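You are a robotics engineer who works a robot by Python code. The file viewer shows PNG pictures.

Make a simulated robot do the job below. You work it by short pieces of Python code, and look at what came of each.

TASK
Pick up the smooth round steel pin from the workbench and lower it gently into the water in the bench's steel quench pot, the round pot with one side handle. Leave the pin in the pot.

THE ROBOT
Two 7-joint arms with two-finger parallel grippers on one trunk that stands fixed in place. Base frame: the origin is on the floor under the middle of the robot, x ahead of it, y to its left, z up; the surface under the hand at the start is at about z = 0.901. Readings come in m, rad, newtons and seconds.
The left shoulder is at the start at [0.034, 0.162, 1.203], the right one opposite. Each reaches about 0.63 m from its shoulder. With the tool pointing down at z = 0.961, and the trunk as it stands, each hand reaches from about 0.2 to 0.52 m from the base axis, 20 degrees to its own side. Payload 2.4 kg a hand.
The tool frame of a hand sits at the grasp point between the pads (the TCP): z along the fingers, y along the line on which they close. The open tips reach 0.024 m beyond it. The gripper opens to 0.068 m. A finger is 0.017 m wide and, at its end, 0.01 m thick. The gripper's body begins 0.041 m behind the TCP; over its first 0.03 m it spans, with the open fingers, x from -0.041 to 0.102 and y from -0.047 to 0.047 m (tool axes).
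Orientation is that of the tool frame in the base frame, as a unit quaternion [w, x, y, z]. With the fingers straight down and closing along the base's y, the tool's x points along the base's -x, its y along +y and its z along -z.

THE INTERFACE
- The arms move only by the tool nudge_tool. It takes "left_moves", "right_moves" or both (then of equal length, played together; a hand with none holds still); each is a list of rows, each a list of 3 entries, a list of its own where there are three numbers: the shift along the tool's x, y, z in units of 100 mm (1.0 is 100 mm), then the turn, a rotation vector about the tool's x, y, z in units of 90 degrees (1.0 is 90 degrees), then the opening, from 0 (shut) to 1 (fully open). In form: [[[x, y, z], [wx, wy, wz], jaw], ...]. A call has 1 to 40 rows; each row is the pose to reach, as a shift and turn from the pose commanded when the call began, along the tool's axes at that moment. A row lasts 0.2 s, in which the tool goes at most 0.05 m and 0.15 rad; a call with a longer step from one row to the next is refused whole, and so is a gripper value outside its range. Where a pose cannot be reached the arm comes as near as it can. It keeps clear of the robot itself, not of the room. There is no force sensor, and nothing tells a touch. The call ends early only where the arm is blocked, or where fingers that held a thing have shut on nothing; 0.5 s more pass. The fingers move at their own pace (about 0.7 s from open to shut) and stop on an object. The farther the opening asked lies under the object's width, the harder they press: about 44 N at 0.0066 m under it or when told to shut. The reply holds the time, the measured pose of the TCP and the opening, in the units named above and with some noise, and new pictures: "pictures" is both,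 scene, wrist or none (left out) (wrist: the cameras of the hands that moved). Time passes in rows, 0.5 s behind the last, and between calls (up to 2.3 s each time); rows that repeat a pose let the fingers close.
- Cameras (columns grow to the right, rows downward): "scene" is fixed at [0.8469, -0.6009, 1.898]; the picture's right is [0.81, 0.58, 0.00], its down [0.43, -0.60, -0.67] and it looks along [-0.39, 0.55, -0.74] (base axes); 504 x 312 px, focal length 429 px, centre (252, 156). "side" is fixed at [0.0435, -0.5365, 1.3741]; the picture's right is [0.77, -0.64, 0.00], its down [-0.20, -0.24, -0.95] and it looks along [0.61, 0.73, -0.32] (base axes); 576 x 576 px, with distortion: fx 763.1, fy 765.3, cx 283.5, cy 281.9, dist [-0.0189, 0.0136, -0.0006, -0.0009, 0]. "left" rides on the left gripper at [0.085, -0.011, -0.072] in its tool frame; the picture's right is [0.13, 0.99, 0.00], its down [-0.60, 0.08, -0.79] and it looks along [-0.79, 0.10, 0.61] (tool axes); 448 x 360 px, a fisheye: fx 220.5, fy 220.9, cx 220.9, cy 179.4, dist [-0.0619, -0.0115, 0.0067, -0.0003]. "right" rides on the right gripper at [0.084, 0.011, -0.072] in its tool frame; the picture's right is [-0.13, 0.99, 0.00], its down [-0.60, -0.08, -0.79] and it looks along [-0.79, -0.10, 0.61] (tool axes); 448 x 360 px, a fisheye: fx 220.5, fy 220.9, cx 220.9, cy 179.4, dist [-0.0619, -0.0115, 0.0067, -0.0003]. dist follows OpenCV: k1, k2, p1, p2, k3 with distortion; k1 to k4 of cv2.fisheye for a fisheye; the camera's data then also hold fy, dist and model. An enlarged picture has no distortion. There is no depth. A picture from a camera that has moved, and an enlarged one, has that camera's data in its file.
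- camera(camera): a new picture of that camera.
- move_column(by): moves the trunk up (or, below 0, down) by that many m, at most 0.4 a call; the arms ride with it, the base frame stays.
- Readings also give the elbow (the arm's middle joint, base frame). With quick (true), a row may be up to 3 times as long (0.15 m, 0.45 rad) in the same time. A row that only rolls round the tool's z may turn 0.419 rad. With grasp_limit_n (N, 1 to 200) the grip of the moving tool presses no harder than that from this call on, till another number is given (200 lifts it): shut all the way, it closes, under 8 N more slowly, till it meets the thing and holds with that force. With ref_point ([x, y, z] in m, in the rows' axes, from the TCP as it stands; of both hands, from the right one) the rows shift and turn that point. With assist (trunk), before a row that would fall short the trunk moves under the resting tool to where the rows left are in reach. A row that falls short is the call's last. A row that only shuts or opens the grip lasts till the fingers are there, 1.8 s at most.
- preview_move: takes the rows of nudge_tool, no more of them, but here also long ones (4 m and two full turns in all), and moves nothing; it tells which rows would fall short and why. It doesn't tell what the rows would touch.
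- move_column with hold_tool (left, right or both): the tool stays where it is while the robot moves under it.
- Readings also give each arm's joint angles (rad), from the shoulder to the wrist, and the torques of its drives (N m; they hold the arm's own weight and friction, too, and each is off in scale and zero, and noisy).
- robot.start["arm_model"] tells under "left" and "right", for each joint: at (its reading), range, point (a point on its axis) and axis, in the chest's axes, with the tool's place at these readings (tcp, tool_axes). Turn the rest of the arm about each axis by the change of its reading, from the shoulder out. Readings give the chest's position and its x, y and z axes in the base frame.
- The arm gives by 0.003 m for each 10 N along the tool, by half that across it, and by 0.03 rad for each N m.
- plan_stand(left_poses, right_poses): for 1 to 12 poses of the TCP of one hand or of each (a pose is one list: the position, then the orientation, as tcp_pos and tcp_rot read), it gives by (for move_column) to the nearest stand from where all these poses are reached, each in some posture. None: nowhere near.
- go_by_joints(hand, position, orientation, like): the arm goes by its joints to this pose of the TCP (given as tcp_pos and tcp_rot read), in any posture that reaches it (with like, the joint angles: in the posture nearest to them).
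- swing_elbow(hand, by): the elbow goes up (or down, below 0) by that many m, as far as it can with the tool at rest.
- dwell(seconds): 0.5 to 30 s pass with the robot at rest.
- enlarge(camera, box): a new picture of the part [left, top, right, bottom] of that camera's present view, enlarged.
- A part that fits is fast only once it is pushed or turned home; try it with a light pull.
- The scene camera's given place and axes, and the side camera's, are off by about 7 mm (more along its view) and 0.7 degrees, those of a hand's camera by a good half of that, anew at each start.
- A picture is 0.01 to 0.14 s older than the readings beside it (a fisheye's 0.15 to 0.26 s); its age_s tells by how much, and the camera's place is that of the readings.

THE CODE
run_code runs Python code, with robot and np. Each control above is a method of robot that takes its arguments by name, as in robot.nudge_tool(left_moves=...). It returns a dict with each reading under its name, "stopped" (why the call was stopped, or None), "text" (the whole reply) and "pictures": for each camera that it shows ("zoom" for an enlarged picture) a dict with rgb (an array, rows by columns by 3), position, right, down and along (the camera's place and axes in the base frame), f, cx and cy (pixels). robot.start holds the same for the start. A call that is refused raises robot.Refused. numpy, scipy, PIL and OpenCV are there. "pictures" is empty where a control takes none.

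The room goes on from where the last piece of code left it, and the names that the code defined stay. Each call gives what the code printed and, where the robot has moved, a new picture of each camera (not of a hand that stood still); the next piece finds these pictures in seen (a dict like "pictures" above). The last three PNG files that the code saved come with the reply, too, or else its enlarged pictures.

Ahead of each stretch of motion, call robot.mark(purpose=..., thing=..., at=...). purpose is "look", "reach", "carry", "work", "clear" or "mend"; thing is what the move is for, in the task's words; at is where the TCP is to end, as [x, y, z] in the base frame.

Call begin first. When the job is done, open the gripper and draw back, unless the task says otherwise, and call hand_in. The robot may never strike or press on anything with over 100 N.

Request:
begin()

```text
The code runs in /workdir/runs/start0.
clock: 0.0
left_tcp_pos: [0.4097, 0.1966, 1.2235]
left_tcp_rot: [-0.002, 0.0, 1.0, 0.0]
left_gripper_width: 0.068
left_joint angles: [2.058, 0.627, -1.487, 1.145, 1.763, -2.014, 0.576]
left_joint torques: [8.75, -0.92, 3.68, -0.94, -0.04, 0.02, 0.02]
left_elbow: [0.2244, 0.2802, 1.2895]
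right_tcp_pos: [0.3667, -0.0912, 1.3171]
right_tcp_rot: [0.0, 0.0, 1.0, -0.001]
right_gripper_width: 0.068
right_joint angles: [2.47, 0.258, -1.876, 0.916, -0.873, 2.007, -2.454]
right_joint torques: [5.86, -0.01, 1.89, -1.04, -0.02, 0.09, -0.01]
right_elbow: [0.1987, -0.1986, 1.3746]
trunk travel left (down, up): [-0.417, 0.432]
chest position: [0.0197, 0.0007, 1.2034]
chest axes: [[0.9981, 0.0, -0.0614], [0.0, 1.0, -0.0007], [0.0614, 0.0007, 0.9981]]
at 0 s; pictures: scene, right, left, side
```

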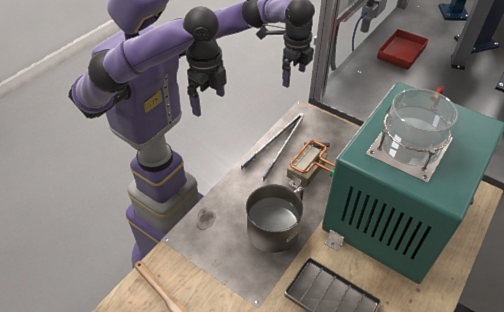

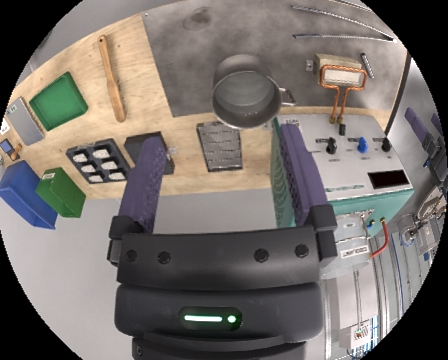

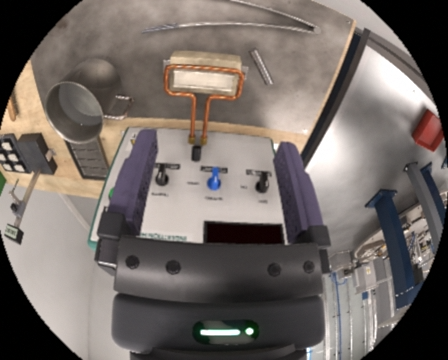

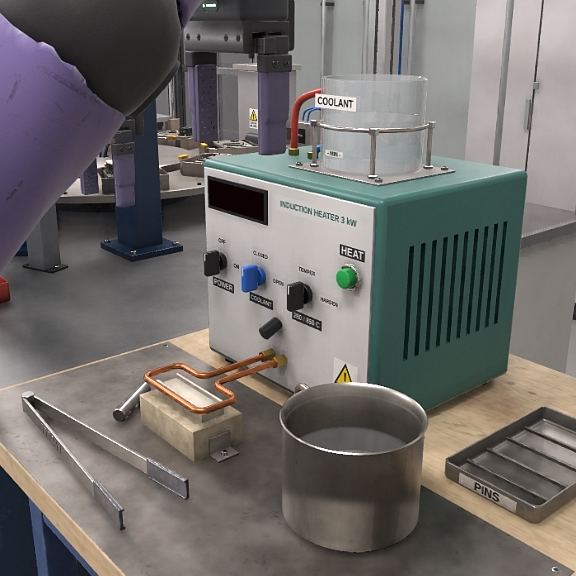

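```python
from PIL import Image
import json
print({k:v for k,v in robot.start.items() if k not in('pictures','text')})
for k,p in robot.start['pictures'].items():
    print(k,{a:b for a,b in p.items() if a!='rgb'})
def Z(cam,box,name):
    r=robot.enlarge(camera=cam,box=box)
    p=r['pictures']['zoom']
    Image.fromarray(p['rgb']).save(name+'.png')
    print(name,p['rgb'].shape,{a:b for a,b in p.items() if a!='rgb'})
    return p
zs=Z('side',[90,340,250,470],'zs')
zl=Z('left',[220,25,300,105],'zl')
zc=Z('scene',[230,100,350,260],'zc')
```

```text
{'stopped': None, 'clock': 0.0, 'left_tcp_pos': [0.4097, 0.1966, 1.2235], 'left_tcp_rot': [-0.002, 0.0, 1.0, 0.0], 'left_gripper_width': 0.068, 'left_joint angles': [2.058, 0.627, -1.487, 1.145, 1.763, -2.014, 0.576], 'left_joint torques': [8.75, -0.92, 3.68, -0.94, -0.04, 0.02, 0.02], 'left_elbow': [0.2244, 0.2802, 1.2895], 'right_tcp_pos': [0.3667, -0.0912, 1.3171], 'right_tcp_rot': [0.0, 0.0, 1.0, -0.001], 'right_gripper_width': 0.068, 'right_joint angles': [2.47, 0.258, -1.876, 0.916, -0.873, 2.007, -2.454], 'right_joint torques': [5.86, -0.01, 1.89, -1.04, -0.02, 0.09, -0.01], 'right_elbow': [0.1987, -0.1986, 1.3746], 'trunk travel left (down, up)': [-0.417, 0.432], 'chest position': [0.0197, 0.0007, 1.2034], 'chest axes': [[0.9981, 0.0, -0.0614], [0.0, 1.0, -0.0007], [0.0614, 0.0007, 0.9981]], 'arm_model': {'left': {'at': [2.05739, 0.62692, -1.4865, 1.14424, 1.76296, -2.01376, 0.57544], 'range': [[-1.15192, 2.96706], [-0.40143, 2.56563], [-2.56563, 2.56563], [0.03491, 2.51327], [-2.86234, 2.86234], [-2.00713, 2.00713], [-3.00197, 3.00197]], 'point': [[0.0138, 0.1002, 0.0002], [0.0138, 0.1614, 0.0002], [0.065, 0.2035, 0.0277], [0.197, 0.2805, 0.1009], [0.2603, 0.2685, 0.14], [0.3697, 0.1946, 0.2115], [0.3733, 0.1946, 0.1567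]], 'axis': [[0.0, -1.0, -0.0007], [-0.4722, -0.0007, 0.8815], [-0.7138, -0.5864, -0.3828], [0.5141, -0.0676, -0.8551], [-0.7283, 0.4922, -0.4768], [-0.5429, -0.839, -0.0368], [-0.0656, -0.0013, 0.9978]], 'slides': [False, False, False, False, False, False, False], 'tcp': [0.3806, 0.1948, 0.0459], 'tool_axes': [[-0.9978, -0.0002, -0.0656], [-0.0002, 1.0, 0.0013], [0.0656, 0.0013, -0.9978]]}, 'right': {'at': [2.47016, 0.25901, -1.87605, 0.91612, -0.87336, 2.00678, -2.45323], 'range': [[-1.15192, 2.96706], [-0.40143, 2.56563], [-2.56563, 2.56563], [0.03491, 2.51327], [-2.86234, 2.86234], [-2.00713, 2.00713], [-3.00197, 3.00197]], 'point': [[0.0138, -0.102, 0.0], [0.0138, -0.1631, 0.0], [0.0567, -0.1815, 0.0545], [0.1669, -0.2003, 0.1819], [0.2205, -0.1797, 0.2306], [0.3213, -0.0934, 0.3009], [0.3249, -0.0933, 0.246]], 'axis': [[0.0, -1.0, -0.0007], [0.7861, 0.0005, -0.6181], [0.5975, -0.2566, 0.7597], [-0.7022, 0.29, 0.6502], [0.6709, 0.5752, 0.468], [-0.6336, 0.7726, -0.0412], [0.0658, 0.0008, -0.9978]], 'slides': [False, False, False, False, False, False, False], 'tcp': [0.3322, -0.0932, 0.1352], 'tool_axes': [[-0.9978, 0.0004, -0.0658], [0.0004, 1.0, 0.0008], [0.0658, 0.0008, -0.9978]]}}}
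scene {'position': array([ 0.8469, -0.6009,  1.898 ]), 'right': array([0.8132, 0.582 , 0.    ]), 'down': array([ 0.43  , -0.6008, -0.6739]), 'along': array([-0.3922,  0.548 , -0.7389]), 'f': 428.6, 'cx': 252.0, 'cy': 156.0, 'age_s': 0.033}
right {'position': array([ 0.283 , -0.0817,  1.3884]), 'right': array([ 0.1291,  0.9917, -0.0013]), 'down': array([ 0.6037, -0.0775,  0.7935]), 'along': array([ 0.7867, -0.1032, -0.6086]), 'f': 220.5, 'cx': 220.9, 'cy': 179.4, 'fy': 220.9, 'dist': array([-0.0619, -0.0115,  0.0067, -0.0003]), 'model': 'fisheye', 'age_s': 0.217}
left {'position': array([0.3242, 0.1855, 1.2949]), 'right': array([-0.1302,  0.9915, -0.0011]), 'down': array([0.6032, 0.0801, 0.7935]), 'along': array([ 0.7869,  0.1026, -0.6086]), 'f': 220.5, 'cx': 220.9, 'cy': 179.4, 'fy': 220.9, 'dist': array([-0.0619, -0.0115,  0.0067, -0.0003]), 'model': 'fisheye', 'age_s': 0.192}
side {'position': array([ 0.0435, -0.5365,  1.3741]), 'right': array([ 0.7658, -0.6431,  0.    ]), 'down': array([-0.2035, -0.2424, -0.9486]), 'along': array([ 0.61  ,  0.7264, -0.3165]), 'f': 763.1, 'cx': 283.5, 'cy': 281.9, 'fy': 765.3, 'dist': array([-0.0189,  0.0136, -0.0006, -0.0009,  0.    ]), 'model': 'radial', 'age_s': 0.04}
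zs (576, 576, 3) {'position': array([ 0.0435, -0.5365,  1.3741]), 'right': array([ 0.7658, -0.6431,  0.    ]), 'down': array([-0.2035, -0.2424, -0.9486]), 'along': array([ 0.61  ,  0.7264, -0.3165]), 'f': 2741.8, 'cx': 696.3, 'cy': -153.9, 'age_s': 0.04}
zl (448, 448, 3) {'position': array([0.3242, 0.1855, 1.2949]), 'right': array([-0.1302,  0.9915, -0.0011]), 'down': array([0.6032, 0.0801, 0.7935]), 'along': array([ 0.7869,  0.1026, -0.6086]), 'f': 739.7, 'cx': 43.8, 'cy': 708.9, 'age_s': 0.192}
zc (312, 504, 3) {'position': array([ 0.8469, -0.6009,  1.898 ]), 'right': array([0.8132, 0.582 , 0.    ]), 'down': array([ 0.43  , -0.6008, -0.6739]), 'along': array([-0.3922,  0.548 , -0.7389]), 'f': 835.8, 'cx': 177.9, 'cy': 109.2, 'age_s': 0.033}
at 0 s; pictures: zs.png, zl.png, zc.png
```

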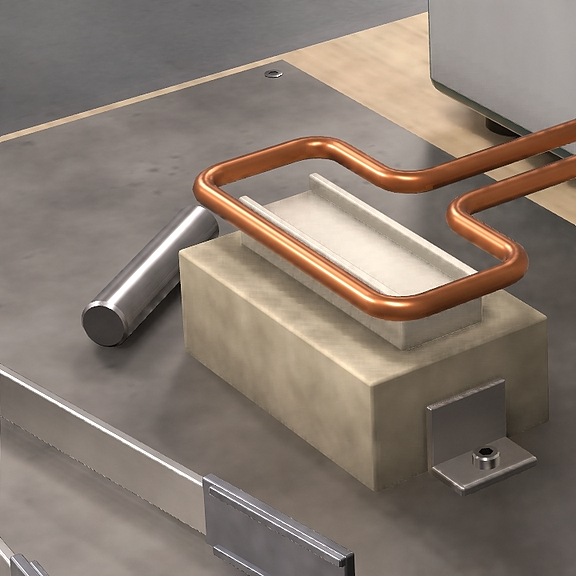

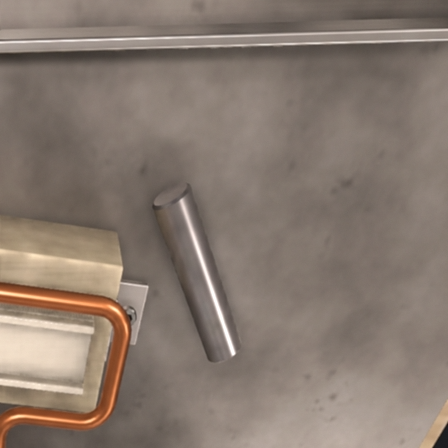

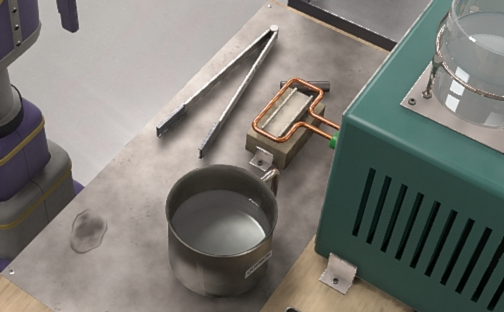

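```python
zs2=Z('side',[260,370,450,560],'zs2')
zr=Z('right',[200,40,310,140],'zr')
zc2=Z('scene',[235,170,315,260],'zc2')
```

```text
zs2 (576, 576, 3) {'position': array([ 0.0435, -0.5365,  1.3741]), 'right': array([ 0.7658, -0.6431,  0.    ]), 'down': array([-0.2035, -0.2424, -0.9486]), 'along': array([ 0.61  ,  0.7264, -0.3165]), 'f': 2304.0, 'cx': 70.9, 'cy': -265.1, 'age_s': 0.04}
zr (448, 448, 3) {'position': array([ 0.283 , -0.0817,  1.3884]), 'right': array([ 0.1291,  0.9917, -0.0013]), 'down': array([ 0.6037, -0.0775,  0.7935]), 'along': array([ 0.7867, -0.1032, -0.6086]), 'f': 685.5, 'cx': 79.7, 'cy': 572.1, 'age_s': 0.217}
zc2 (312, 504, 3) {'position': array([ 0.8469, -0.6009,  1.898 ]), 'right': array([0.8132, 0.582 , 0.    ]), 'down': array([ 0.43  , -0.6008, -0.6739]), 'along': array([-0.3922,  0.548 , -0.7389]), 'f': 1485.8, 'cx': 172.3, 'cy': -48.5, 'age_s': 0.033}
at 0 s; pictures: zs2.png, zr.png, zc2.png
```

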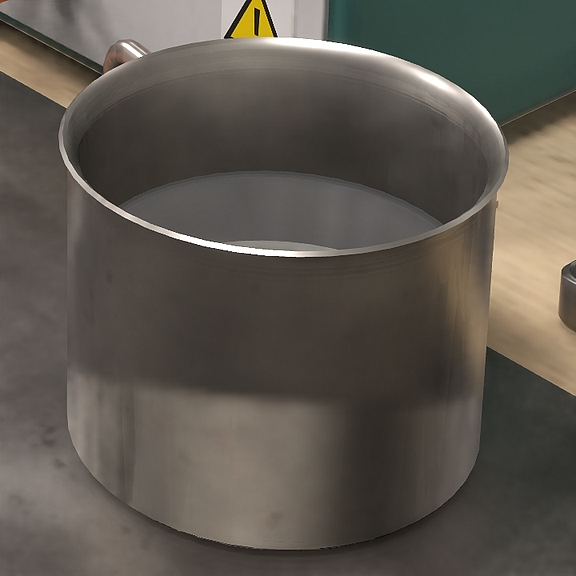

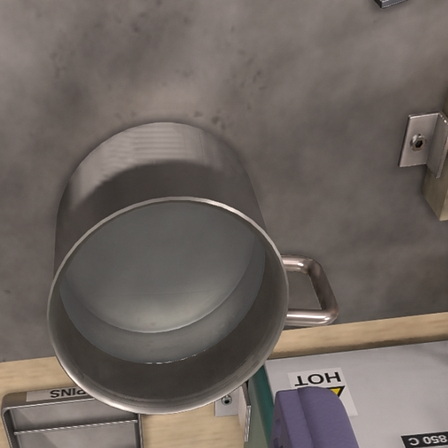

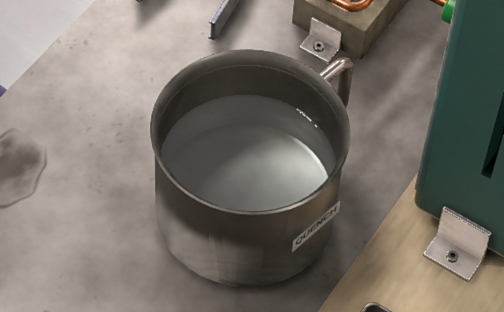

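```python
zs3=Z('side',[190,160,390,360],'zs3')
zl2=Z('left',[35,45,145,155],'zl2')
zr2=Z('right',[300,20,410,120],'zr2')
```

```text
zs3 (576, 576, 3) {'position': array([ 0.0435, -0.5365,  1.3741]), 'right': array([ 0.7658, -0.6431,  0.    ]), 'down': array([-0.2035, -0.2424, -0.9486]), 'along': array([ 0.61  ,  0.7264, -0.3165]), 'f': 2195.7, 'cx': 269.0, 'cy': 350.7, 'age_s': 0.04}
zl2 (448, 448, 3) {'position': array([0.3242, 0.1855, 1.2949]), 'right': array([-0.1302,  0.9915, -0.0011]), 'down': array([0.6032, 0.0801, 0.7935]), 'along': array([ 0.7869,  0.1026, -0.6086]), 'f': 220.9, 'cx': 473.6, 'cy': 473.6, 'age_s': 0.192}
zr2 (448, 448, 3) {'position': array([ 0.283 , -0.0817,  1.3884]), 'right': array([ 0.1291,  0.9917, -0.0013]), 'down': array([ 0.6037, -0.0775,  0.7935]), 'along': array([ 0.7867, -0.1032, -0.6086]), 'f': 241.9, 'cx': -71.0, 'cy': 518.7, 'age_s': 0.217}
at 0 s; pictures: zs3.png, zl2.png, zr2.png
```

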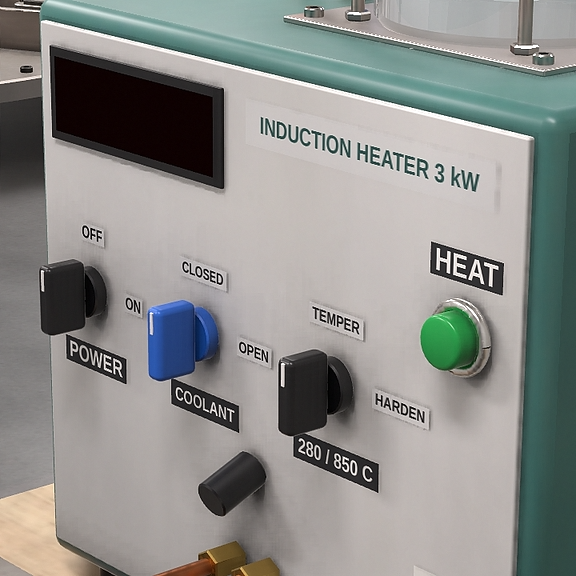

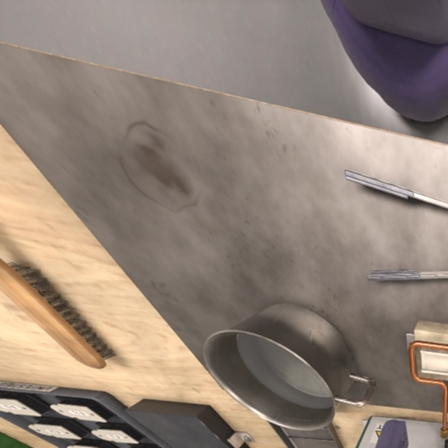

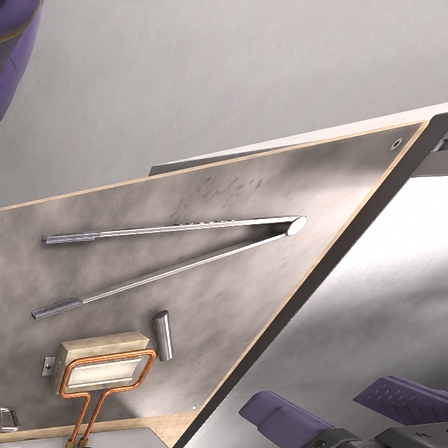

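```python
import cv2
from scipy.optimize import least_squares
from scipy.spatial.transform import Rotation as R
def ray(p,u,v):
    x=(u-p['cx'])/p['f']; y=(v-p['cy'])/p.get('fy',p['f'])
    if p.get('model')=='fisheye':
        K=np.array([[p['f'],0,p['cx']],[0,p['fy'],p['cy']],[0,0,1.]])
        x,y=cv2.fisheye.undistortPoints(np.array([[[u,v]]],float),K,np.array(p['dist'],float))[0,0]
    elif p.get('model')=='radial':
        K=np.array([[p['f'],0,p['cx']],[0,p['fy'],p['cy']],[0,0,1.]])
        x,y=cv2.undistortPoints(np.array([[[u,v]]],float),K,np.array(p['dist'],float))[0,0]
    d=x*p['right']+y*p['down']+p['along']
    return np.array(p['position']),d/np.linalg.norm(d)
def onz(p,u,v,z):
    o,d=ray(p,u,v); return o+d*(z-o[2])/d[2]
def tri(*obs):
    A=np.zeros((3,3));b=np.zeros(3);rs=[]
    for p,u,v in obs:
        o,d=ray(p,u,v);M=np.eye(3)-np.outer(d,d);A+=M;b+=M@o;rs.append((o,M))
    X=np.linalg.solve(A,b)
    return X.round(4),[round(float(np.linalg.norm(M@(X-o))),4) for o,M in rs]
def proj(p,X):
    X=np.atleast_2d(X)-p['position']
    c=np.stack([X@p['right'],X@p['down'],X@p['along']],1)
    if p.get('model')=='fisheye':
        r=np.hypot(c[:,0],c[:,1]);th=np.arctan2(r,c[:,2]);k=p['dist']
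        td=th*(1+k[0]*th**2+k[1]*th**4+k[2]*th**6+k[3]*th**8)
        return np.stack([p['cx']+p['f']*td*c[:,0]/r,p['cy']+p['fy']*td*c[:,1]/r],1)
    x=c[:,0]/c[:,2];y=c[:,1]/c[:,2]
    if p.get('model')=='radial':
        k=p['dist'];r2=x*x+y*y;s=1+k[0]*r2+k[1]*r2*r2
        x,y=x*s+2*k[2]*x*y+k[3]*(r2+2*x*x),y*s+k[2]*(r2+2*y*y)+2*k[3]*x*y
    return np.stack([p['cx']+p['f']*x,p['cy']+p.get('fy',p['f'])*y],1)
np.set_printoptions(precision=4,suppress=True)
print('pin near end',tri((zs,103,325),(zl,172,194)), tri((zs,103,325),(zl,172,194),(zr2,161,314)))
for z in (.908,.91,.912):
    print(z,onz(zl,172,194,z),onz(zl,224,352,z),onz(zs,103,325,z),onz(zs,205,222,z),onz(zr2,161,314,z),onz(zr2,167,357,z),onz(zc,329,87,z))
# pin diameter
print(np.linalg.norm(onz(zl,153,206,.91)-onz(zl,191,191,.91)))
print('screw',tri((zs,485,455),(zr,418,143),(zc2,318,46)))
print('sheet screw',tri((zs,273,74),(zr2,194,408)),onz(zs,273,74,.902))
rim={'s':(zs2,[(60,135),(75,98),(130,63),(200,43),(280,38),(360,47),(440,73),(495,115),(508,155),(490,197),(430,233),(360,251),(290,256),(210,247),(130,221),(80,183)]),
'r':(zr,[(48,320),(60,270),(100,222),(150,201),(190,197),(235,210),(272,243),(289,290),(280,335),(250,378),(200,406),(150,414),(100,400),(62,365)]),
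'c':(zc2,[(150,128),(165,88),(200,61),(250,49),(300,62),(335,88),(350,130),(335,178),(300,203),(250,214),(200,201),(165,171)])}
for k,(p,pts) in rim.items():
  for z in (1.0,1.01,1.02,1.03):
    P=np.array([onz(p,u,v,z) for u,v in pts])
    f=least_squares(lambda q:np.hypot(P[:,0]-q[0],P[:,1]-q[1])-q[2],[.45,0,.07])
    print(k,z,f.x,np.std(f.fun).round(4))
```

```text
pin near end (array([0.4385, 0.2584, 0.9085]), [0.0003, 0.0003]) (array([0.4361, 0.2584, 0.9095]), [0.0019, 0.0023, 0.004])
0.908 [0.439  0.2584 0.908 ] [0.5053 0.3047 0.908 ] [0.4386 0.2593 0.908 ] [0.5079 0.3073 0.908 ] [0.4328 0.2608 0.908 ] [0.4979 0.3077 0.908 ] [0.4946 0.3179 0.908 ]
0.91 [0.4384 0.258  0.91  ] [0.5043 0.3041 0.91  ] [0.4369 0.2558 0.91  ] [0.5059 0.3037 0.91  ] [0.4322 0.2594 0.91  ] [0.497  0.3061 0.91  ] [0.4953 0.3161 0.91  ]
0.912 [0.4378 0.2576 0.912 ] [0.5034 0.3034 0.912 ] [0.4352 0.2524 0.912 ] [0.5039 0.3    0.912 ] [0.4316 0.2579 0.912 ] [0.4961 0.3045 0.912 ] [0.496  0.3142 0.912 ]
0.017312235934092424
screw (array([0.4892, 0.1076, 0.9099]), [0.0057, 0.0019, 0.0065])
sheet screw (array([0.6108, 0.4283, 0.9008]), [0.0012, 0.0012]) [0.6105 0.4254 0.902 ]
s 1.0 [ 0.5442 -0.0512  0.0753] 0.0006
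s 1.01 [ 0.5308 -0.0642  0.0733] 0.0006
s 1.02 [ 0.5174 -0.0772  0.0713] 0.0006
s 1.03 [ 0.504  -0.0902  0.0693] 0.0006
r 1.0 [ 0.5338 -0.0596  0.0744] 0.0003
r 1.01 [ 0.5273 -0.0602  0.0725] 0.0003
r 1.02 [ 0.5209 -0.0608  0.0706] 0.0003
r 1.03 [ 0.5144 -0.0613  0.0687] 0.0003
c 1.0 [ 0.5198 -0.0445  0.0736] 0.0006
c 1.01 [ 0.5235 -0.0507  0.0728] 0.0006
c 1.02 [ 0.5271 -0.0569  0.072 ] 0.0006
c 1.03 [ 0.5307 -0.0631  0.0712] 0.0006
at 0 s; pictures: none, as the robot has not moved
```

```python
g1=Z('scene',[165,10,255,125],'g1')
g2=Z('scene',[255,0,345,95],'g2')
g3=Z('side',[150,0,330,180],'g3')
# water level: far water line on the wall
def oncyl(p,u,v,c,r):
    o,d=ray(p,u,v);e=o[:2]-c;a=d[:2]@d[:2];b=2*e@d[:2];cc=e@e-r*r
    t=(-b+np.sqrt(b*b-4*a*cc))/(2*a);return o+t*d
print('water',oncyl(zs2,260,172,np.array([.5295,-.0655]),.069),oncyl(zr,160,363,np.array([.5267,-.0602]),.069),oncyl(zc2,245,95,np.array([.524,-.051]),.069))
print('floor',oncyl(zr,155,333,np.array([.5267,-.0602]),.066),oncyl(zc2,250,124,np.array([.524,-.051]),.066))
S=robot.start['pictures']
print('heater front top right',tri((S['side'],378,200),(S['scene'],337,161)))
print('heater front top left',tri((S['side'],205,162),(S['scene'],396,83)))
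print('heat button',tri((S['side'],343,277),(S['scene'],331,172)))
print('knobs',tri((S['side'],296,297),(S['left'],162,178)),tri((S['side'],250,279),(S['left'],214,182)),tri((S['side'],211,263),(S['left'],263,186)))
print('pyro',tri((S['side'],266,332),(S['left'],196,150)))
print('coil left near corner',tri((zs,203,185),(zl,115,308)),'far',tri((zs,320,146),(zl,100,412)))
print('brick corner top',tri((zs,180,252),(zl,122,266)),'bottom',tri((zs,185,350),(zl,118,232)))
print('bracket',onz(zl,148,287,.904),onz(zl,137,345,.904))
print('tongs',onz(S['left'],318,30,.92),onz(S['left'],143,31,.92),onz(zl,100,40,.92),onz(zl,400,33,.92))
def quat(M):
    q=R.from_matrix(M).as_quat();return [q[3],q[0],q[1],q[2]]
R0=np.diag([-1.,1,-1])
def ori(yaw,tilt,flip=False):
    M=R.from_euler('z',yaw,degrees=True).as_matrix()@R.from_euler('y',-tilt,degrees=True).as_matrix()@R0
    return M@np.diag([-1.,-1,1]) if flip else M
for nm,P,M in [('pin',[.471,.281,.925],ori(35,0)),('pot',[.528,-.059,.975],ori(0,0)),('pot20',[.528,-.059,.975],ori(-25,20)),('pot30',[.528,-.059,.975],ori(-25,30)),('pot40',[.528,-.059,.975],ori(-25,40))]:
    print(nm,robot.plan_stand(left_poses=[list(P)+quat(M)])['text'])
print(robot.plan_stand(right_poses=[[.528,-.059,.975]+quat(ori(0,0))])['text'])
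```

```text
g1 (312, 504, 3) {'position': array([ 0.8469, -0.6009,  1.898 ]), 'right': array([0.8132, 0.582 , 0.    ]), 'down': array([ 0.43  , -0.6008, -0.6739]), 'along': array([-0.3922,  0.548 , -0.7389]), 'f': 1162.8, 'cx': 365.9, 'cy': 396.1, 'age_s': 0.033}
g2 (312, 504, 3) {'position': array([ 0.8469, -0.6009,  1.898 ]), 'right': array([0.8132, 0.582 , 0.    ]), 'down': array([ 0.43  , -0.6008, -0.6739]), 'along': array([-0.3922,  0.548 , -0.7389]), 'f': 1407.6, 'cx': 94.4, 'cy': 512.3, 'age_s': 0.033}
g3 (576, 576, 3) {'position': array([ 0.0435, -0.5365,  1.3741]), 'right': array([ 0.7658, -0.6431,  0.    ]), 'down': array([-0.2035, -0.2424, -0.9486]), 'along': array([ 0.61  ,  0.7264, -0.3165]), 'f': 2436.8, 'cx': 426.7, 'cy': 899.7, 'age_s': 0.04}
water [ 0.5733 -0.0122  0.9594] [ 0.5956 -0.0632  0.9578] [0.4836 0.0049 0.9585]
floor [ 0.5926 -0.0645  0.924 ] [0.4897 0.0054 0.9241]
heater front top right (array([0.6359, 0.0125, 1.1993]), [0.0007, 0.0007])
heater front top left (array([0.6345, 0.3393, 1.2002]), [0.0037, 0.0037])
heat button (array([0.6161, 0.046 , 1.1111]), [0.004, 0.004])
knobs (array([0.6211, 0.1237, 1.0665]), [0.0048, 0.0048]) (array([0.6196, 0.2133, 1.0671]), [0.0048, 0.0048]) (array([0.6181, 0.2993, 1.0687]), [0.0047, 0.0047])
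pyro (array([0.6152, 0.1772, 1.0029]), [0.0022, 0.0022])
coil left near corner (array([0.4679, 0.235 , 0.962 ]), [0.0003, 0.0003]) far (array([0.5173, 0.2379, 0.961 ]), [0.0004, 0.0004])
brick corner top (array([0.4596, 0.2381, 0.9381]), [0.0003, 0.0003]) bottom (array([0.4596, 0.2387, 0.8996]), [0.0005, 0.0005])
bracket [0.4806 0.2579 0.904 ] [0.5096 0.2591 0.904 ]
tongs [0.3609 0.3614 0.92  ] [0.4115 0.0614 0.92  ] [0.3897 0.2153 0.92  ] [0.3728 0.3279 0.92  ]
pin by: -0.2
pot by: None
pot20 by: None
pot30 by: None
pot40 by: -0.1
by: None
at 0 s; pictures: scene, side, g1.png, g2.png, g3.png
```

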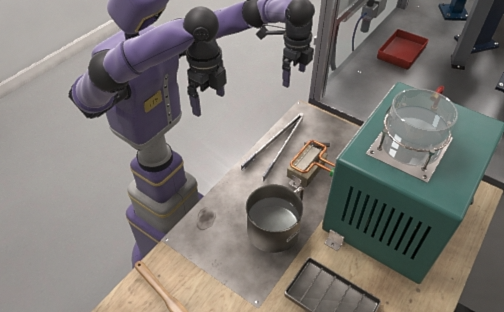

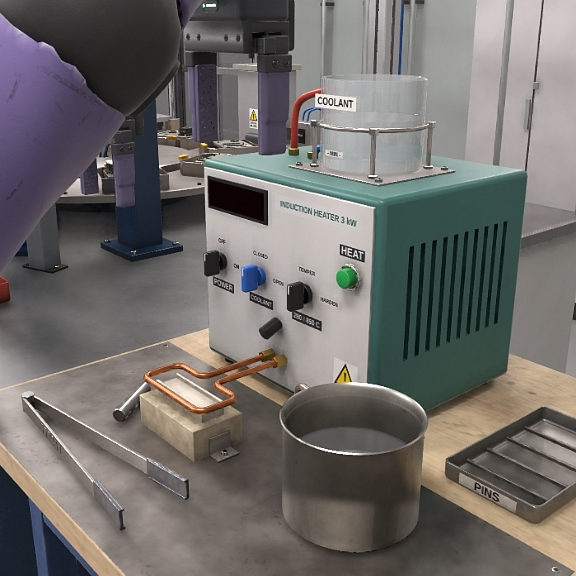

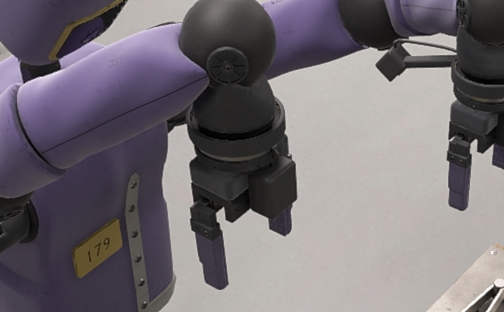

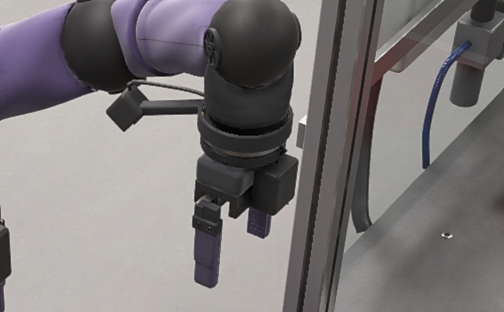

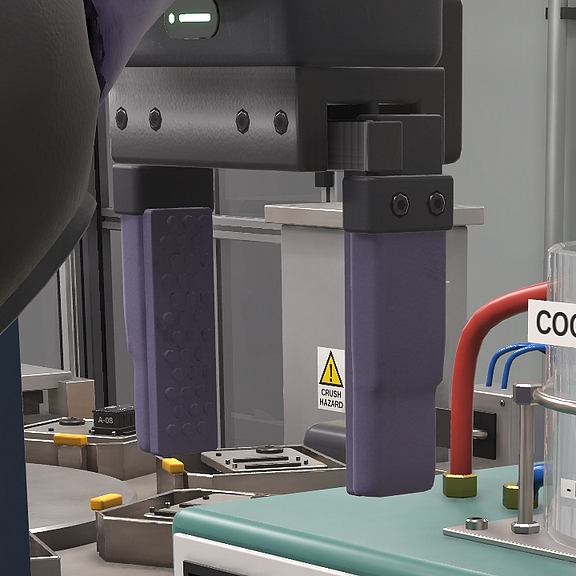

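```python
def stand(P,M,hand='left'):
    r=robot.plan_stand(**{hand+'_poses':[list(map(float,P))+list(map(float,quat(M)))]});return r['by']
for z in (0.7,0.8,0.925,0.98):
    print(z,[(x,stand([x,.162,z],ori(0,0))) for x in (.47,.48,.49,.50,.51,.52,.54)])
for t in (20,25,30,35):
    for fl in (False,True):
        print(t,fl,[(u,stand([.528+u*.913,-.059-u*.408,.98],ori(-24,t,fl))) for u in (-.03,-.015,0,.015,.03)])
for t in (0,5,10,15):
    print('pin',t,[(s,stand([.471+s*.821,.281+s*.571,.928],ori(35,t))) for s in (-.025,0,.025)])
```

```text
0.7 [(0.47, -0.4), (0.48, -0.4), (0.49, -0.4), (0.5, -0.4), (0.51, -0.4), (0.52, -0.4), (0.54, -0.4)]
0.8 [(0.47, -0.3), (0.48, -0.3), (0.49, -0.3), (0.5, -0.3), (0.51, -0.3), (0.52, None), (0.54, None)]
0.925 [(0.47, -0.2), (0.48, -0.2), (0.49, -0.2), (0.5, None), (0.51, None), (0.52, None), (0.54, None)]
0.98 [(0.47, -0.1), (0.48, -0.1), (0.49, None), (0.5, None), (0.51, None), (0.52, None), (0.54, None)]
20 False [(-0.03, None), (-0.015, None), (0, None), (0.015, None), (0.03, None)]
20 True [(-0.03, None), (-0.015, None), (0, None), (0.015, None), (0.03, None)]
25 False [(-0.03, -0.1), (-0.015, None), (0, None), (0.015, None), (0.03, None)]
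25 True [(-0.03, -0.1), (-0.015, None), (0, None), (0.015, None), (0.03, None)]
30 False [(-0.03, -0.1), (-0.015, -0.1), (0, None), (0.015, None), (0.03, None)]
30 True [(-0.03, -0.1), (-0.015, -0.1), (0, None), (0.015, None), (0.03, None)]
35 False [(-0.03, -0.1), (-0.015, -0.1), (0, -0.1), (0.015, None), (0.03, None)]
35 True [(-0.03, -0.1), (-0.015, -0.1), (0, -0.1), (0.015, None), (0.03, None)]
pin 0 [(-0.025, -0.2), (0, -0.2), (0.025, None)]
pin 5 [(-0.025, -0.2), (0, -0.2), (0.025, None)]
pin 10 [(-0.025, -0.2), (0, -0.2), (0.025, -0.2)]
pin 15 [(-0.025, -0.2), (0, -0.2), (0.025, -0.2)]
at 0 s; pictures: scene, side
```

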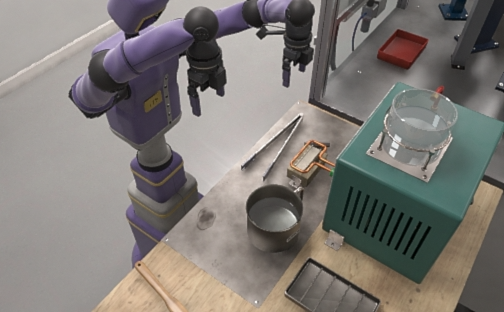

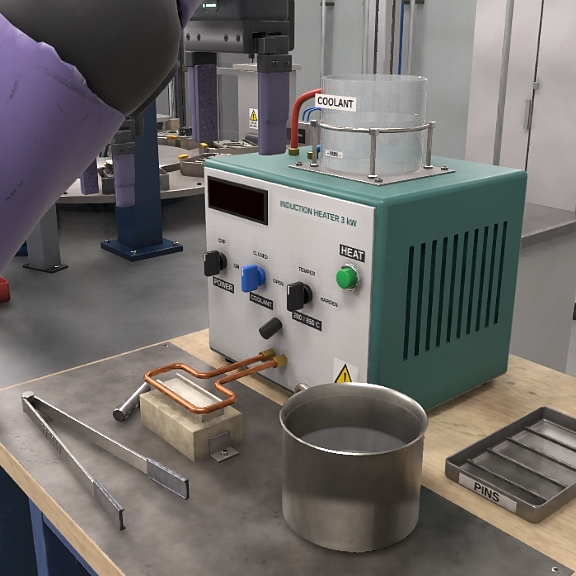

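```python
TL=np.array(robot.start['left_tcp_pos']);TR=np.array(robot.start['right_tcp_pos'])
def boxes(w):
    B={}
    for s,n in((1,'+'),(-1,'-')):
        y=lambda a,b:sorted([s*a,s*b])
        B['tip'+n]=[(-.0085,.0085),y(w/2,w/2+.010),(-.005,.024)]
        B['fin'+n]=[(-.011,.011),y(w/2,w/2+.012),(-.035,-.005)]
        B['car'+n]=[(-.012,.012),y(w/2,w/2+.013),(-.06,-.035)]
    B['rail']=[(-.022,.022),(-.038,.038),(-.09,-.045)]
    B['motor']=[(-.041,-.02),(-.022,.022),(-.09,-.041)]
    B['cam']=[(.075,.108),(-.026,.004),(-.10,-.062)]
    return B
def draw(p,T,M,w,name,sc=2,off=(0,0)):
    im=cv2.resize(p['rgb'].copy(),None,fx=sc,fy=sc,interpolation=cv2.INTER_CUBIC)
    im=(255*(im/255.)**.6).astype(np.uint8)
    for n,b in boxes(w).items():
        C=np.array([[x,y,z] for x in b[0] for y in b[1] for z in b[2]])
        uv=(proj(p,C@M.T+T)+off)*sc
        for i in range(8):
            for k in(1,2,4):
                if not i&k: cv2.line(im,tuple(map(int,uv[i])),tuple(map(int,uv[i|k])),(0,255,0),1)
    Image.fromarray(im).save(name+'.png')
print(proj(g3,TL+[0,-.039,-.024]),proj(g3,TL+[0,.039,-.024]),proj(g3,TR+[0,-.039,-.024]),proj(g3,TR+[0,.039,-.024]))
draw(g1,TR,R0,.068,'o1');draw(g2,TL,R0,.068,'o2');draw(g3,TR,R0,.068,'o3',1.5)
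```

```text
[[-89.834  659.5615]] [[-200.5764  620.8871]] [[361.8427 488.3869]] [[155.503  448.7611]]
at 0 s; pictures: o1.png, o2.png, o3.png
```

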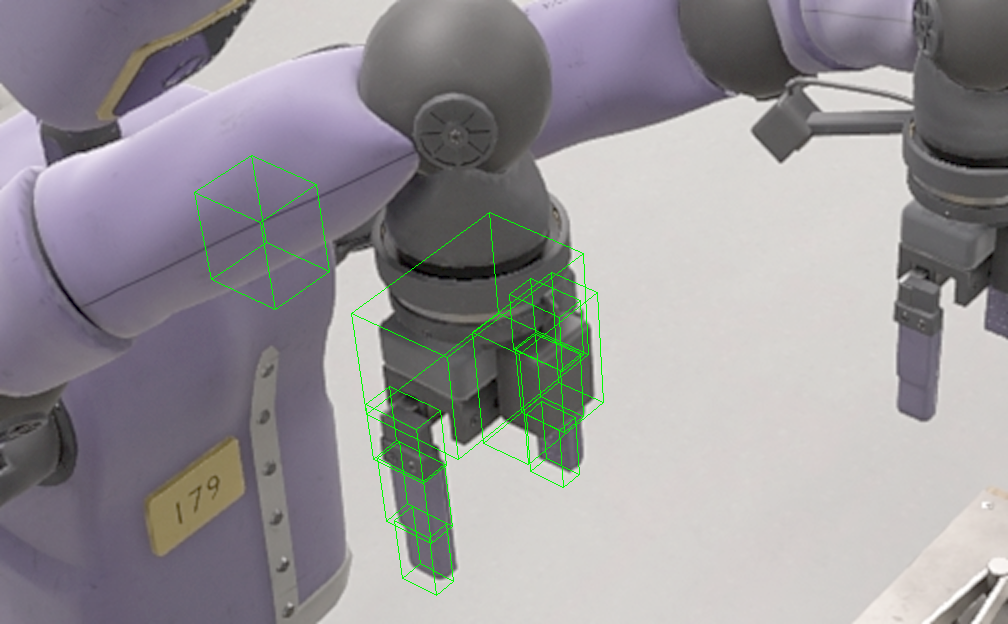

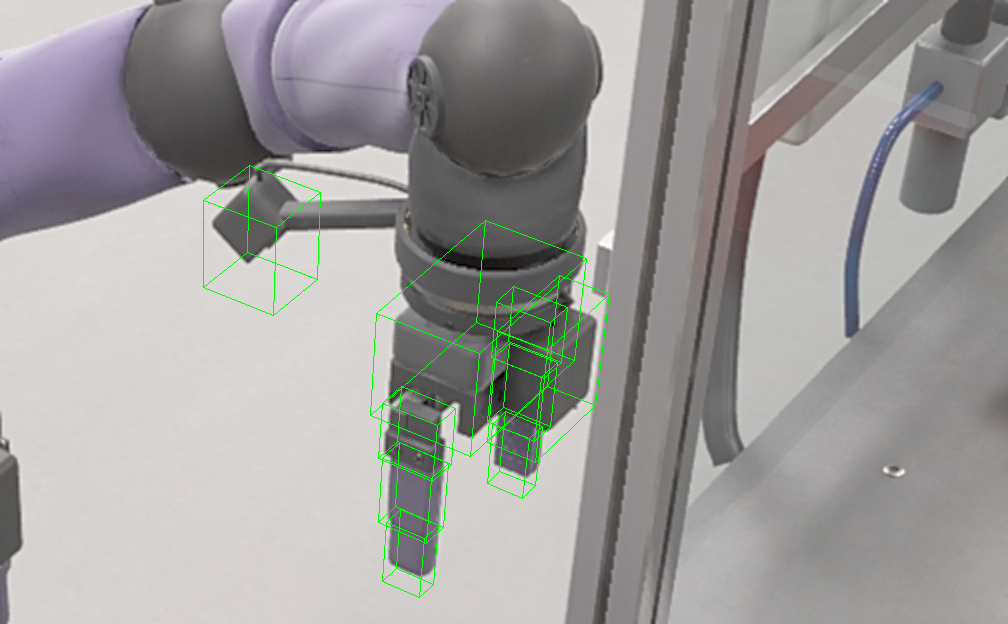

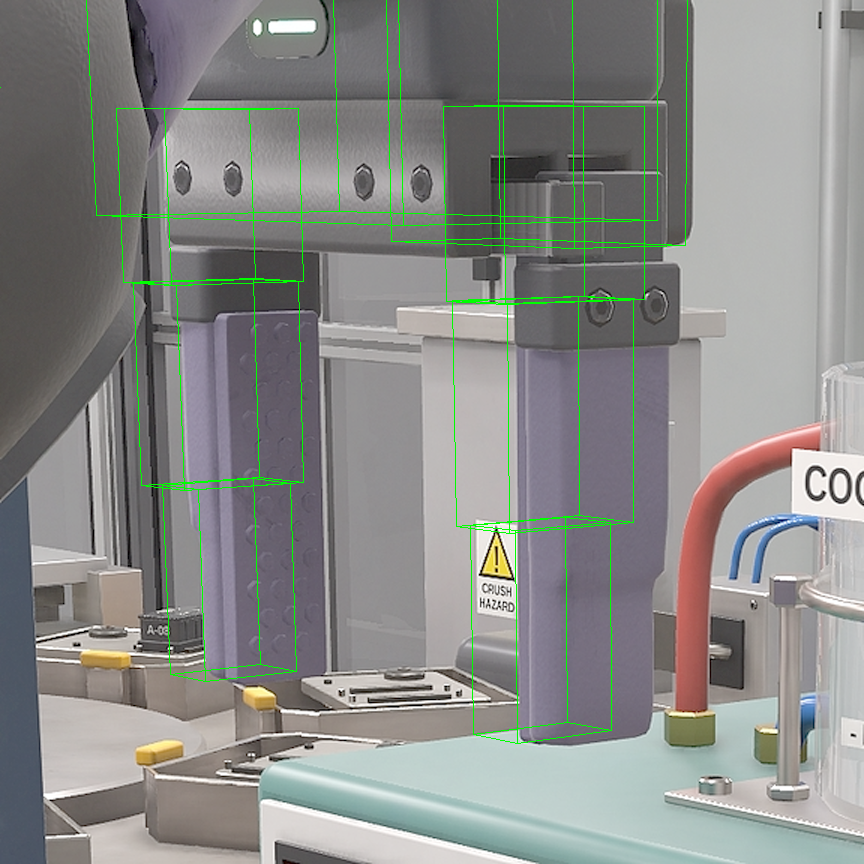

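```python
from scipy.optimize import minimize
def boxpts(b,h=.004):
    g=[np.linspace(lo,hi,max(2,int(np.ceil((hi-lo)/h))+1)) for lo,hi in b]
    P=np.stack(np.meshgrid(*g,indexing='ij'),-1);m=np.ones(P.shape[:3],bool);m[1:-1,1:-1,1:-1]=False
    return P[m]
def cylpts(a,b,r,h=.004):
    a=np.array(a,float);b=np.array(b,float);d=b-a;L=np.linalg.norm(d);d/=L
    e=np.cross(d,[0,1,.01]);e/=np.linalg.norm(e);f=np.cross(d,e)
    t=np.linspace(0,2*np.pi,max(10,int(2*np.pi*r/h)),endpoint=False)
    return np.concatenate([a+d*s+r*(np.outer(np.cos(t),e)+np.outer(np.sin(t),f)) for s in np.linspace(0,L,int(L/h)+2)])
def gparts(w):
    G={}
    for s,n in((1,'+'),(-1,'-')):
        y=lambda a,b:sorted([s*a,s*b])
        G['tip'+n]=boxpts([(-.0085,.0085),y(w/2,w/2+.010),(.003,.024)])
        G['fin'+n]=boxpts([(-.0095,.0095),y(w/2,w/2+.013),(-.05,.004)])
    G['rail']=boxpts([(-.018,.018),(-.035,.035),(-.08,-.041)])
    G['motor']=boxpts([(-.041,-.016),(-.021,.021),(-.085,-.041)])
    G['ring']=cylpts([0,0,-.08],[0,0,-.115],.035)
    G['wrist']=cylpts([0,0,-.115],[0,0,-.2],.035,.008)
    G['cam']=boxpts([(.078,.108),(-.025,.003),(-.096,-.062)])
    G['stalk']=cylpts([.03,-.004,-.10],[.09,-.012,-.08],.007)
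    return G
def potd(P,c=(.528,-.059)):
    r=np.hypot(P[:,0]-c[0],P[:,1]-c[1]);dr=np.abs(r-.070)-.0025;dz=P[:,2]-1.012
    return np.where((dr<0)&(dz<0),np.maximum(dr,dz),np.hypot(np.maximum(dr,0),np.maximum(dz,0)))
AM=robot.start['arm_model']['left']
def fk(q,chest=None,axes=None):
    chest=np.array(robot.start['chest position'] if chest is None else chest);A=np.array(robot.start['chest axes'] if axes is None else axes).T
    Rm=np.eye(3);t=np.zeros(3);pts=[]
    for i in range(7):
        p=np.array(AM['point'][i]);a=np.array(AM['axis'][i]);a/=np.linalg.norm(a)
        pts.append(Rm@p+t)
        Ri=R.from_rotvec(a*(q[i]-AM['at'][i])).as_matrix()
        t=t+Rm@(p-Ri@p);Rm=Rm@Ri
    return chest+A@(Rm@np.array(AM['tcp'])+t),A@Rm@np.array(AM['tool_axes']).T,chest+np.array(pts)@A.T
q0=np.array(robot.start['left_joint angles'])
T,M,J=fk(q0);print(T,M,J)
for e in (0.035,.2,.3,.4,.5,.6):
    q=q0.copy();q[3]=e;J=fk(q)[2];print(e,np.linalg.norm(J[5]-J[1]))
SH=np.array([.034,.162,1.203])
G=gparts(.026);GP=np.concatenate(list(G.values()))
def pin_tool(s,al,zc=.017):
    d=np.array([-np.cos(np.radians(al)),0,np.sin(np.radians(al))]);c=np.array([0,0,zc])-s*d
    return c,d
def solve(s,al,sh,reach=.455,mar=.007):
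    c,d=pin_tool(s,al);PP=cylpts(c-.04*d,c+.04*d,.0085,.02)
    def pose(x): return x[:3]/100,R.from_rotvec(x[3:]/10).as_matrix()@ori(-24,35)
    def cons(x):
        T,M=pose(x);P=PP@M.T+T
        o=[potd(g@M.T+T).min()-mar for g in G.values()]
        o+=[.0675-mar-np.hypot(P[:,0]-.528,P[:,1]+.059).max(),P[:,2].min()-.906,reach-np.linalg.norm(T-.166*M[:,2]-sh)]
        return np.array(o)*100
    f=minimize(lambda x:100*(pose(x)[0]+pose(x)[1]@c)[2],[53.5,-6.2,99,0,0,0],constraints={'type':'ineq','fun':cons},method='COBYLA',options=dict(rhobeg=.3,maxiter=600))
    T,M=pose(f.x)
    print(s,al,sh[2],'com',round(f.fun/100,4),'T',T,'z',M[:,2],'y',M[:,1],'pitch',np.degrees(np.arcsin((M@d)[2])).round(1),'low',(PP@M.T+T)[:,2].min().round(4),cons(f.x).round(1))
for s,al,sh in[(.027,14,SH),(.02,12,SH),(.012,10,SH),(0,6,SH),(.027,8,SH+[.003,0,-.08]),(.012,3,SH+[.003,0,-.08])]:
    solve(s,al,sh)
```

```text
[0.4023 0.1955 1.2258] [[-0.9999 -0.0002  0.0044]
 [-0.0004  1.      0.0014]
 [-0.0044  0.0014 -0.9999]] [[0.0335 0.1009 1.2027]
 [0.0335 0.1621 1.2026]
 [0.0863 0.2042 1.2269]
 [0.2225 0.2813 1.2919]
 [0.288  0.2693 1.3271]
 [0.4016 0.1953 1.3918]
 [0.4018 0.1953 1.3369]]
0.035 0.4608072627054
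0.2 0.46290109289004644
0.3 0.4626399222352836
0.4 0.4612241515786468
0.5 0.4586573476985419
0.6 0.4549459692137075
0.027 14 1.203 com 0.9507 T [ 0.5285 -0.0608  0.9745] z [ 0.5268 -0.256  -0.8105] y [ 0.4168  0.9089 -0.0162] pitch 21.8 low 0.9279 [ 3.   1.7  2.7  1.6 -0.   3.6  0.   3.5  1.9  0.9  0.6  2.2  0. ]
0.02 12 1.203 com 0.9607 T [ 0.5333 -0.0582  0.9826] z [ 0.5456 -0.2431 -0.8021] y [ 0.4069  0.9135 -0.0001] pitch 24.7 low 0.9362 [ 2.4  1.7  2.8  2.1  0.4  3.8  0.7  3.9  1.6  1.   1.7  3.  -0. ]
0.012 10 1.203 com 0.9636 T [ 0.5331 -0.0581  0.9826] z [ 0.5438 -0.2423 -0.8035] y [ 0.4069  0.9135 -0.0001] pitch 26.5 low 0.9381 [ 2.4  1.7  2.8  2.1  0.4  3.8  0.7  4.   1.6  1.1  1.7  3.2 -0. ]
0 6 1.203 com 0.9612 T [ 0.5273 -0.0597  0.9751] z [ 0.5137 -0.2566 -0.8187] y [ 0.4275  0.9039 -0.0151] pitch 29.0 low 0.9343 [ 3.1  1.6  2.9  1.5 -0.   3.6  0.2  3.6  2.   1.1  1.2  2.8  0. ]
0.027 8 1.123 com 0.945 T [ 0.5335 -0.0608  0.9706] z [ 0.492  -0.2218 -0.8418] y [ 0.4077  0.9131 -0.0023] pitch 24.7 low 0.9206 [2.6 2.1 2.6 2.2 0.4 3.5 0.  3.2 1.4 0.4 1.1 1.5 0. ]
0.012 3 1.123 com 0.9469 T [ 0.5274 -0.0568  0.967 ] z [ 0.4674 -0.1699 -0.8676] y [0.4007 0.9155 0.0366] pitch 26.7 low 0.9213 [2.9 1.7 3.3 1.8 0.  3.5 0.  3.4 2.  0.7 1.7 1.5 0. ]
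at 0 s; pictures: none, as the robot has not moved
```

```python
def solve(s,al,sh,reach=.457,mar=.007,pc=(.528,-.059),roll=0,zc=.017,v=True):
    c,d=pin_tool(s,al,zc);E=[cylpts(c+k*.04*d,c+k*.039*d,.0085,.002) for k in(1,-1)];PP=np.concatenate(E)
    def pose(x): return x[:3]/100,R.from_rotvec(x[3:]/10).as_matrix()@ori(-24,35)@R.from_euler('z',roll,degrees=True).as_matrix()
    GG=[h for g in G.values() for h in (g[g[:,1]>=0],g[g[:,1]<0]) if len(h)]
    def cons(x):
        T,M=pose(x);o=[potd(g@M.T+T,pc).min()-mar for g in GG]
        for e in E:
            P=e@M.T+T;o+=[.0675-mar-np.hypot(P[:,0]-pc[0],P[:,1]-pc[1]).max(),P[:,2].min()-.906]
        o+=[reach-np.linalg.norm(T-.166*M[:,2]-sh)]
        return np.array(o)*100
    f=minimize(lambda x:100*(pose(x)[0]+pose(x)[1]@c)[2],[53.5,-6.2,98,0,0,0],constraints={'type':'ineq','fun':cons},method='SLSQP',options=dict(maxiter=200,eps=1e-4))
    T,M=pose(f.x)
    if v: print(s,al,sh[2],roll,'com',round(f.fun/100,4),'T',T,'z',M[:,2],'y',M[:,1],'pitch',np.degrees(np.arcsin((M@d)[2])).round(1),'low',(PP@M.T+T)[:,2].min().round(4),cons(f.x).min().round(2),{k:round(1000*potd(g@M.T+T,pc).min()) for k,g in G.items()})
    return T,M
for s,al,sh in[(.027,14,SH),(.02,12,SH),(.012,10,SH),(0,6,SH),(.027,8,SH+[.003,0,-.08]),(.02,5,SH+[.003,0,-.08]),(.012,3,SH+[.003,0,-.08])]:
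    solve(s,al,sh)
for roll in (60,-60,120,180): solve(.02,12,SH,roll=roll)
solve(-.025,20,SH,roll=180)
```

```text
0.027 14 1.203 0 com 0.9495 T [ 0.5296 -0.057   0.973 ] z [ 0.5259 -0.2182 -0.8221] y [0.4235 0.9054 0.0306] pitch 20.7 low 0.9275 -0.0 {'tip+': 34, 'fin+': 23, 'tip-': 38, 'fin-': 24, 'rail': 7, 'motor': 43, 'ring': 7, 'wrist': 41, 'cam': 26, 'stalk': 16}
0.02 12 1.203 0 com 0.9514 T [ 0.5296 -0.057   0.973 ] z [ 0.5257 -0.2186 -0.8221] y [0.4241 0.9051 0.0306] pitch 22.7 low 0.9281 -0.0 {'tip+': 34, 'fin+': 23, 'tip-': 38, 'fin-': 24, 'rail': 7, 'motor': 43, 'ring': 7, 'wrist': 41, 'cam': 26, 'stalk': 16}
0.012 10 1.203 0 com 0.9541 T [ 0.5296 -0.057   0.973 ] z [ 0.5256 -0.2189 -0.8221] y [0.4247 0.9048 0.0306] pitch 24.7 low 0.9296 -0.0 {'tip+': 34, 'fin+': 23, 'tip-': 38, 'fin-': 24, 'rail': 7, 'motor': 43, 'ring': 7, 'wrist': 41, 'cam': 26, 'stalk': 16}
0 6 1.203 0 com 0.9591 T [ 0.5296 -0.057   0.973 ] z [ 0.5257 -0.2186 -0.8221] y [0.4241 0.9051 0.0306] pitch 28.7 low 0.9324 -0.0 {'tip+': 34, 'fin+': 23, 'tip-': 38, 'fin-': 24, 'rail': 7, 'motor': 43, 'ring': 7, 'wrist': 41, 'cam': 26, 'stalk': 16}
0.027 8 1.123 0 com 0.9409 T [ 0.5255 -0.0577  0.9652] z [ 0.4332 -0.1941 -0.8801] y [ 0.4019  0.9157 -0.0041] pitch 20.3 low 0.919 -0.0 {'tip+': 39, 'fin+': 24, 'tip-': 40, 'fin-': 24, 'rail': 7, 'motor': 42, 'ring': 7, 'wrist': 41, 'cam': 28, 'stalk': 15}
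0.02 5 1.123 0 com 0.9421 T [ 0.5249 -0.0581  0.965 ] z [ 0.4294 -0.1963 -0.8815] y [ 0.4034  0.915  -0.0073] pitch 23.2 low 0.9186 -0.0 {'tip+': 40, 'fin+': 24, 'tip-': 39, 'fin-': 24, 'rail': 7, 'motor': 42, 'ring': 7, 'wrist': 41, 'cam': 29, 'stalk': 15}
0.012 3 1.123 0 com 0.9449 T [ 0.5249 -0.0581  0.965 ] z [ 0.4293 -0.1964 -0.8815] y [ 0.4041  0.9147 -0.007 ] pitch 25.2 low 0.9202 -0.0 {'tip+': 40, 'fin+': 24, 'tip-': 39, 'fin-': 24, 'rail': 7, 'motor': 42, 'ring': 7, 'wrist': 41, 'cam': 29, 'stalk': 15}
0.02 12 1.203 60 com 0.9514 T [ 0.5275 -0.0616  0.973 ] z [ 0.5134 -0.2461 -0.8221] y [ 0.3919  0.9195 -0.0306] pitch 22.7 low 0.9281 -0.0 {'tip+': 38, 'fin+': 24, 'tip-': 34, 'fin-': 23, 'rail': 7, 'motor': 43, 'ring': 7, 'wrist': 41, 'cam': 26, 'stalk': 16}
0.02 12 1.203 -60 com 0.9514 T [ 0.5296 -0.057   0.973 ] z [ 0.5255 -0.2191 -0.8221] y [0.4249 0.9047 0.0306] pitch 22.7 low 0.9281 -0.0 {'tip+': 34, 'fin+': 23, 'tip-': 38, 'fin-': 24, 'rail': 7, 'motor': 43, 'ring': 7, 'wrist': 41, 'cam': 26, 'stalk': 16}
0.02 12 1.203 120 com 0.9818 T [ 0.4947 -0.0441  0.9879] z [ 0.2819 -0.1261 -0.9511] y [-0.4084 -0.9128 -0.    ] pitch -30.0 low 0.9544 -0.0 {'tip+': 18, 'fin+': 7, 'tip-': 18, 'fin-': 7, 'rail': 9, 'motor': 7, 'ring': 47, 'wrist': 81, 'cam': 69, 'stalk': 79}
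0.02 12 1.203 180 com 0.9982 T [ 0.5296 -0.0631  0.9981] z [ 0.5    -0.2439 -0.831 ] y [-0.3688 -0.9281  0.0505] pitch -45.6 low 0.9637 -0.0 {'tip+': 32, 'fin+': 32, 'tip-': 37, 'fin-': 34, 'rail': 21, 'motor': 7, 'ring': 33, 'wrist': 65, 'cam': 83, 'stalk': 89}
-0.025 20 1.203 180 com 0.9572 T [ 0.5458 -0.067   0.9919] z [ 0.6179 -0.2766 -0.736 ] y [-0.4086 -0.9127  0.    ] pitch -62.6 low 0.9178 -0.0 {'tip+': 20, 'fin+': 28, 'tip-': 20, 'fin-': 28, 'rail': 22, 'motor': 7, 'ring': 17, 'wrist': 43, 'cam': 82, 'stalk': 80}
at 0 s; pictures: none, as the robot has not moved
```

```python
from scipy.spatial.transform import Slerp, RotationSpline
from scipy.interpolate import CubicSpline, PchipInterpolator
def qM(q): return R.from_quat([q[1],q[2],q[3],q[0]]).as_matrix()
def cur(r): return np.array(r['left_tcp_pos']),qM(r['left_tcp_rot'])
def rows(T0,M0,poses):
    return [[(M0.T@(T-T0)*10).tolist(),(R.from_matrix(M0.T@M).as_rotvec()/(np.pi/2)).tolist(),float(j)] for T,M,j in poses]
def ease(t): return t*t*(3-2*t)
def line(T0,M0,j0,T1,M1,j1,n):
    sl=Slerp([0,1],R.from_matrix([M0,M1]))
    return [(T0+(T1-T0)*e,sl(e).as_matrix(),j0+(j1-j0)*e) for e in ease(np.arange(1,n+1)/n)]
T0,M0=cur(robot.start)
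up=np.array([0,0,.06])
Mg=ori(35,8);pc=np.array([.4715,.2812,.909]);pd=np.array([.821,.571,0])
Tg=pc+.022*pd-.0195*Mg[:,2];print(Tg)
way=[(Tg-.05*Mg[:,2],Mg),(Tg,Mg),(Tg+[-.005,0,.09],Mg),(np.array([.49,.15,1.065]),ori(8,14)),(np.array([.525,-.05,1.075]),ori(-24,31)),(np.array([.525,-.058,.962]),ori(-24,29))]
r=robot.preview_move(left_moves=rows(T0,M0,[(T+up,M,.5) for T,M in way]));print(r['text'])
print([np.linalg.norm(T+up-.166*M[:,2]-SH).round(4) for T,M in way])
```

```text
[0.4873 0.2922 0.9283]
every row is in reach
[np.float64(0.4433), np.float64(0.4527), np.float64(0.4468), np.float64(0.4248), np.float64(0.4554), np.float64(0.459)]
at 0 s; pictures: scene, side
```

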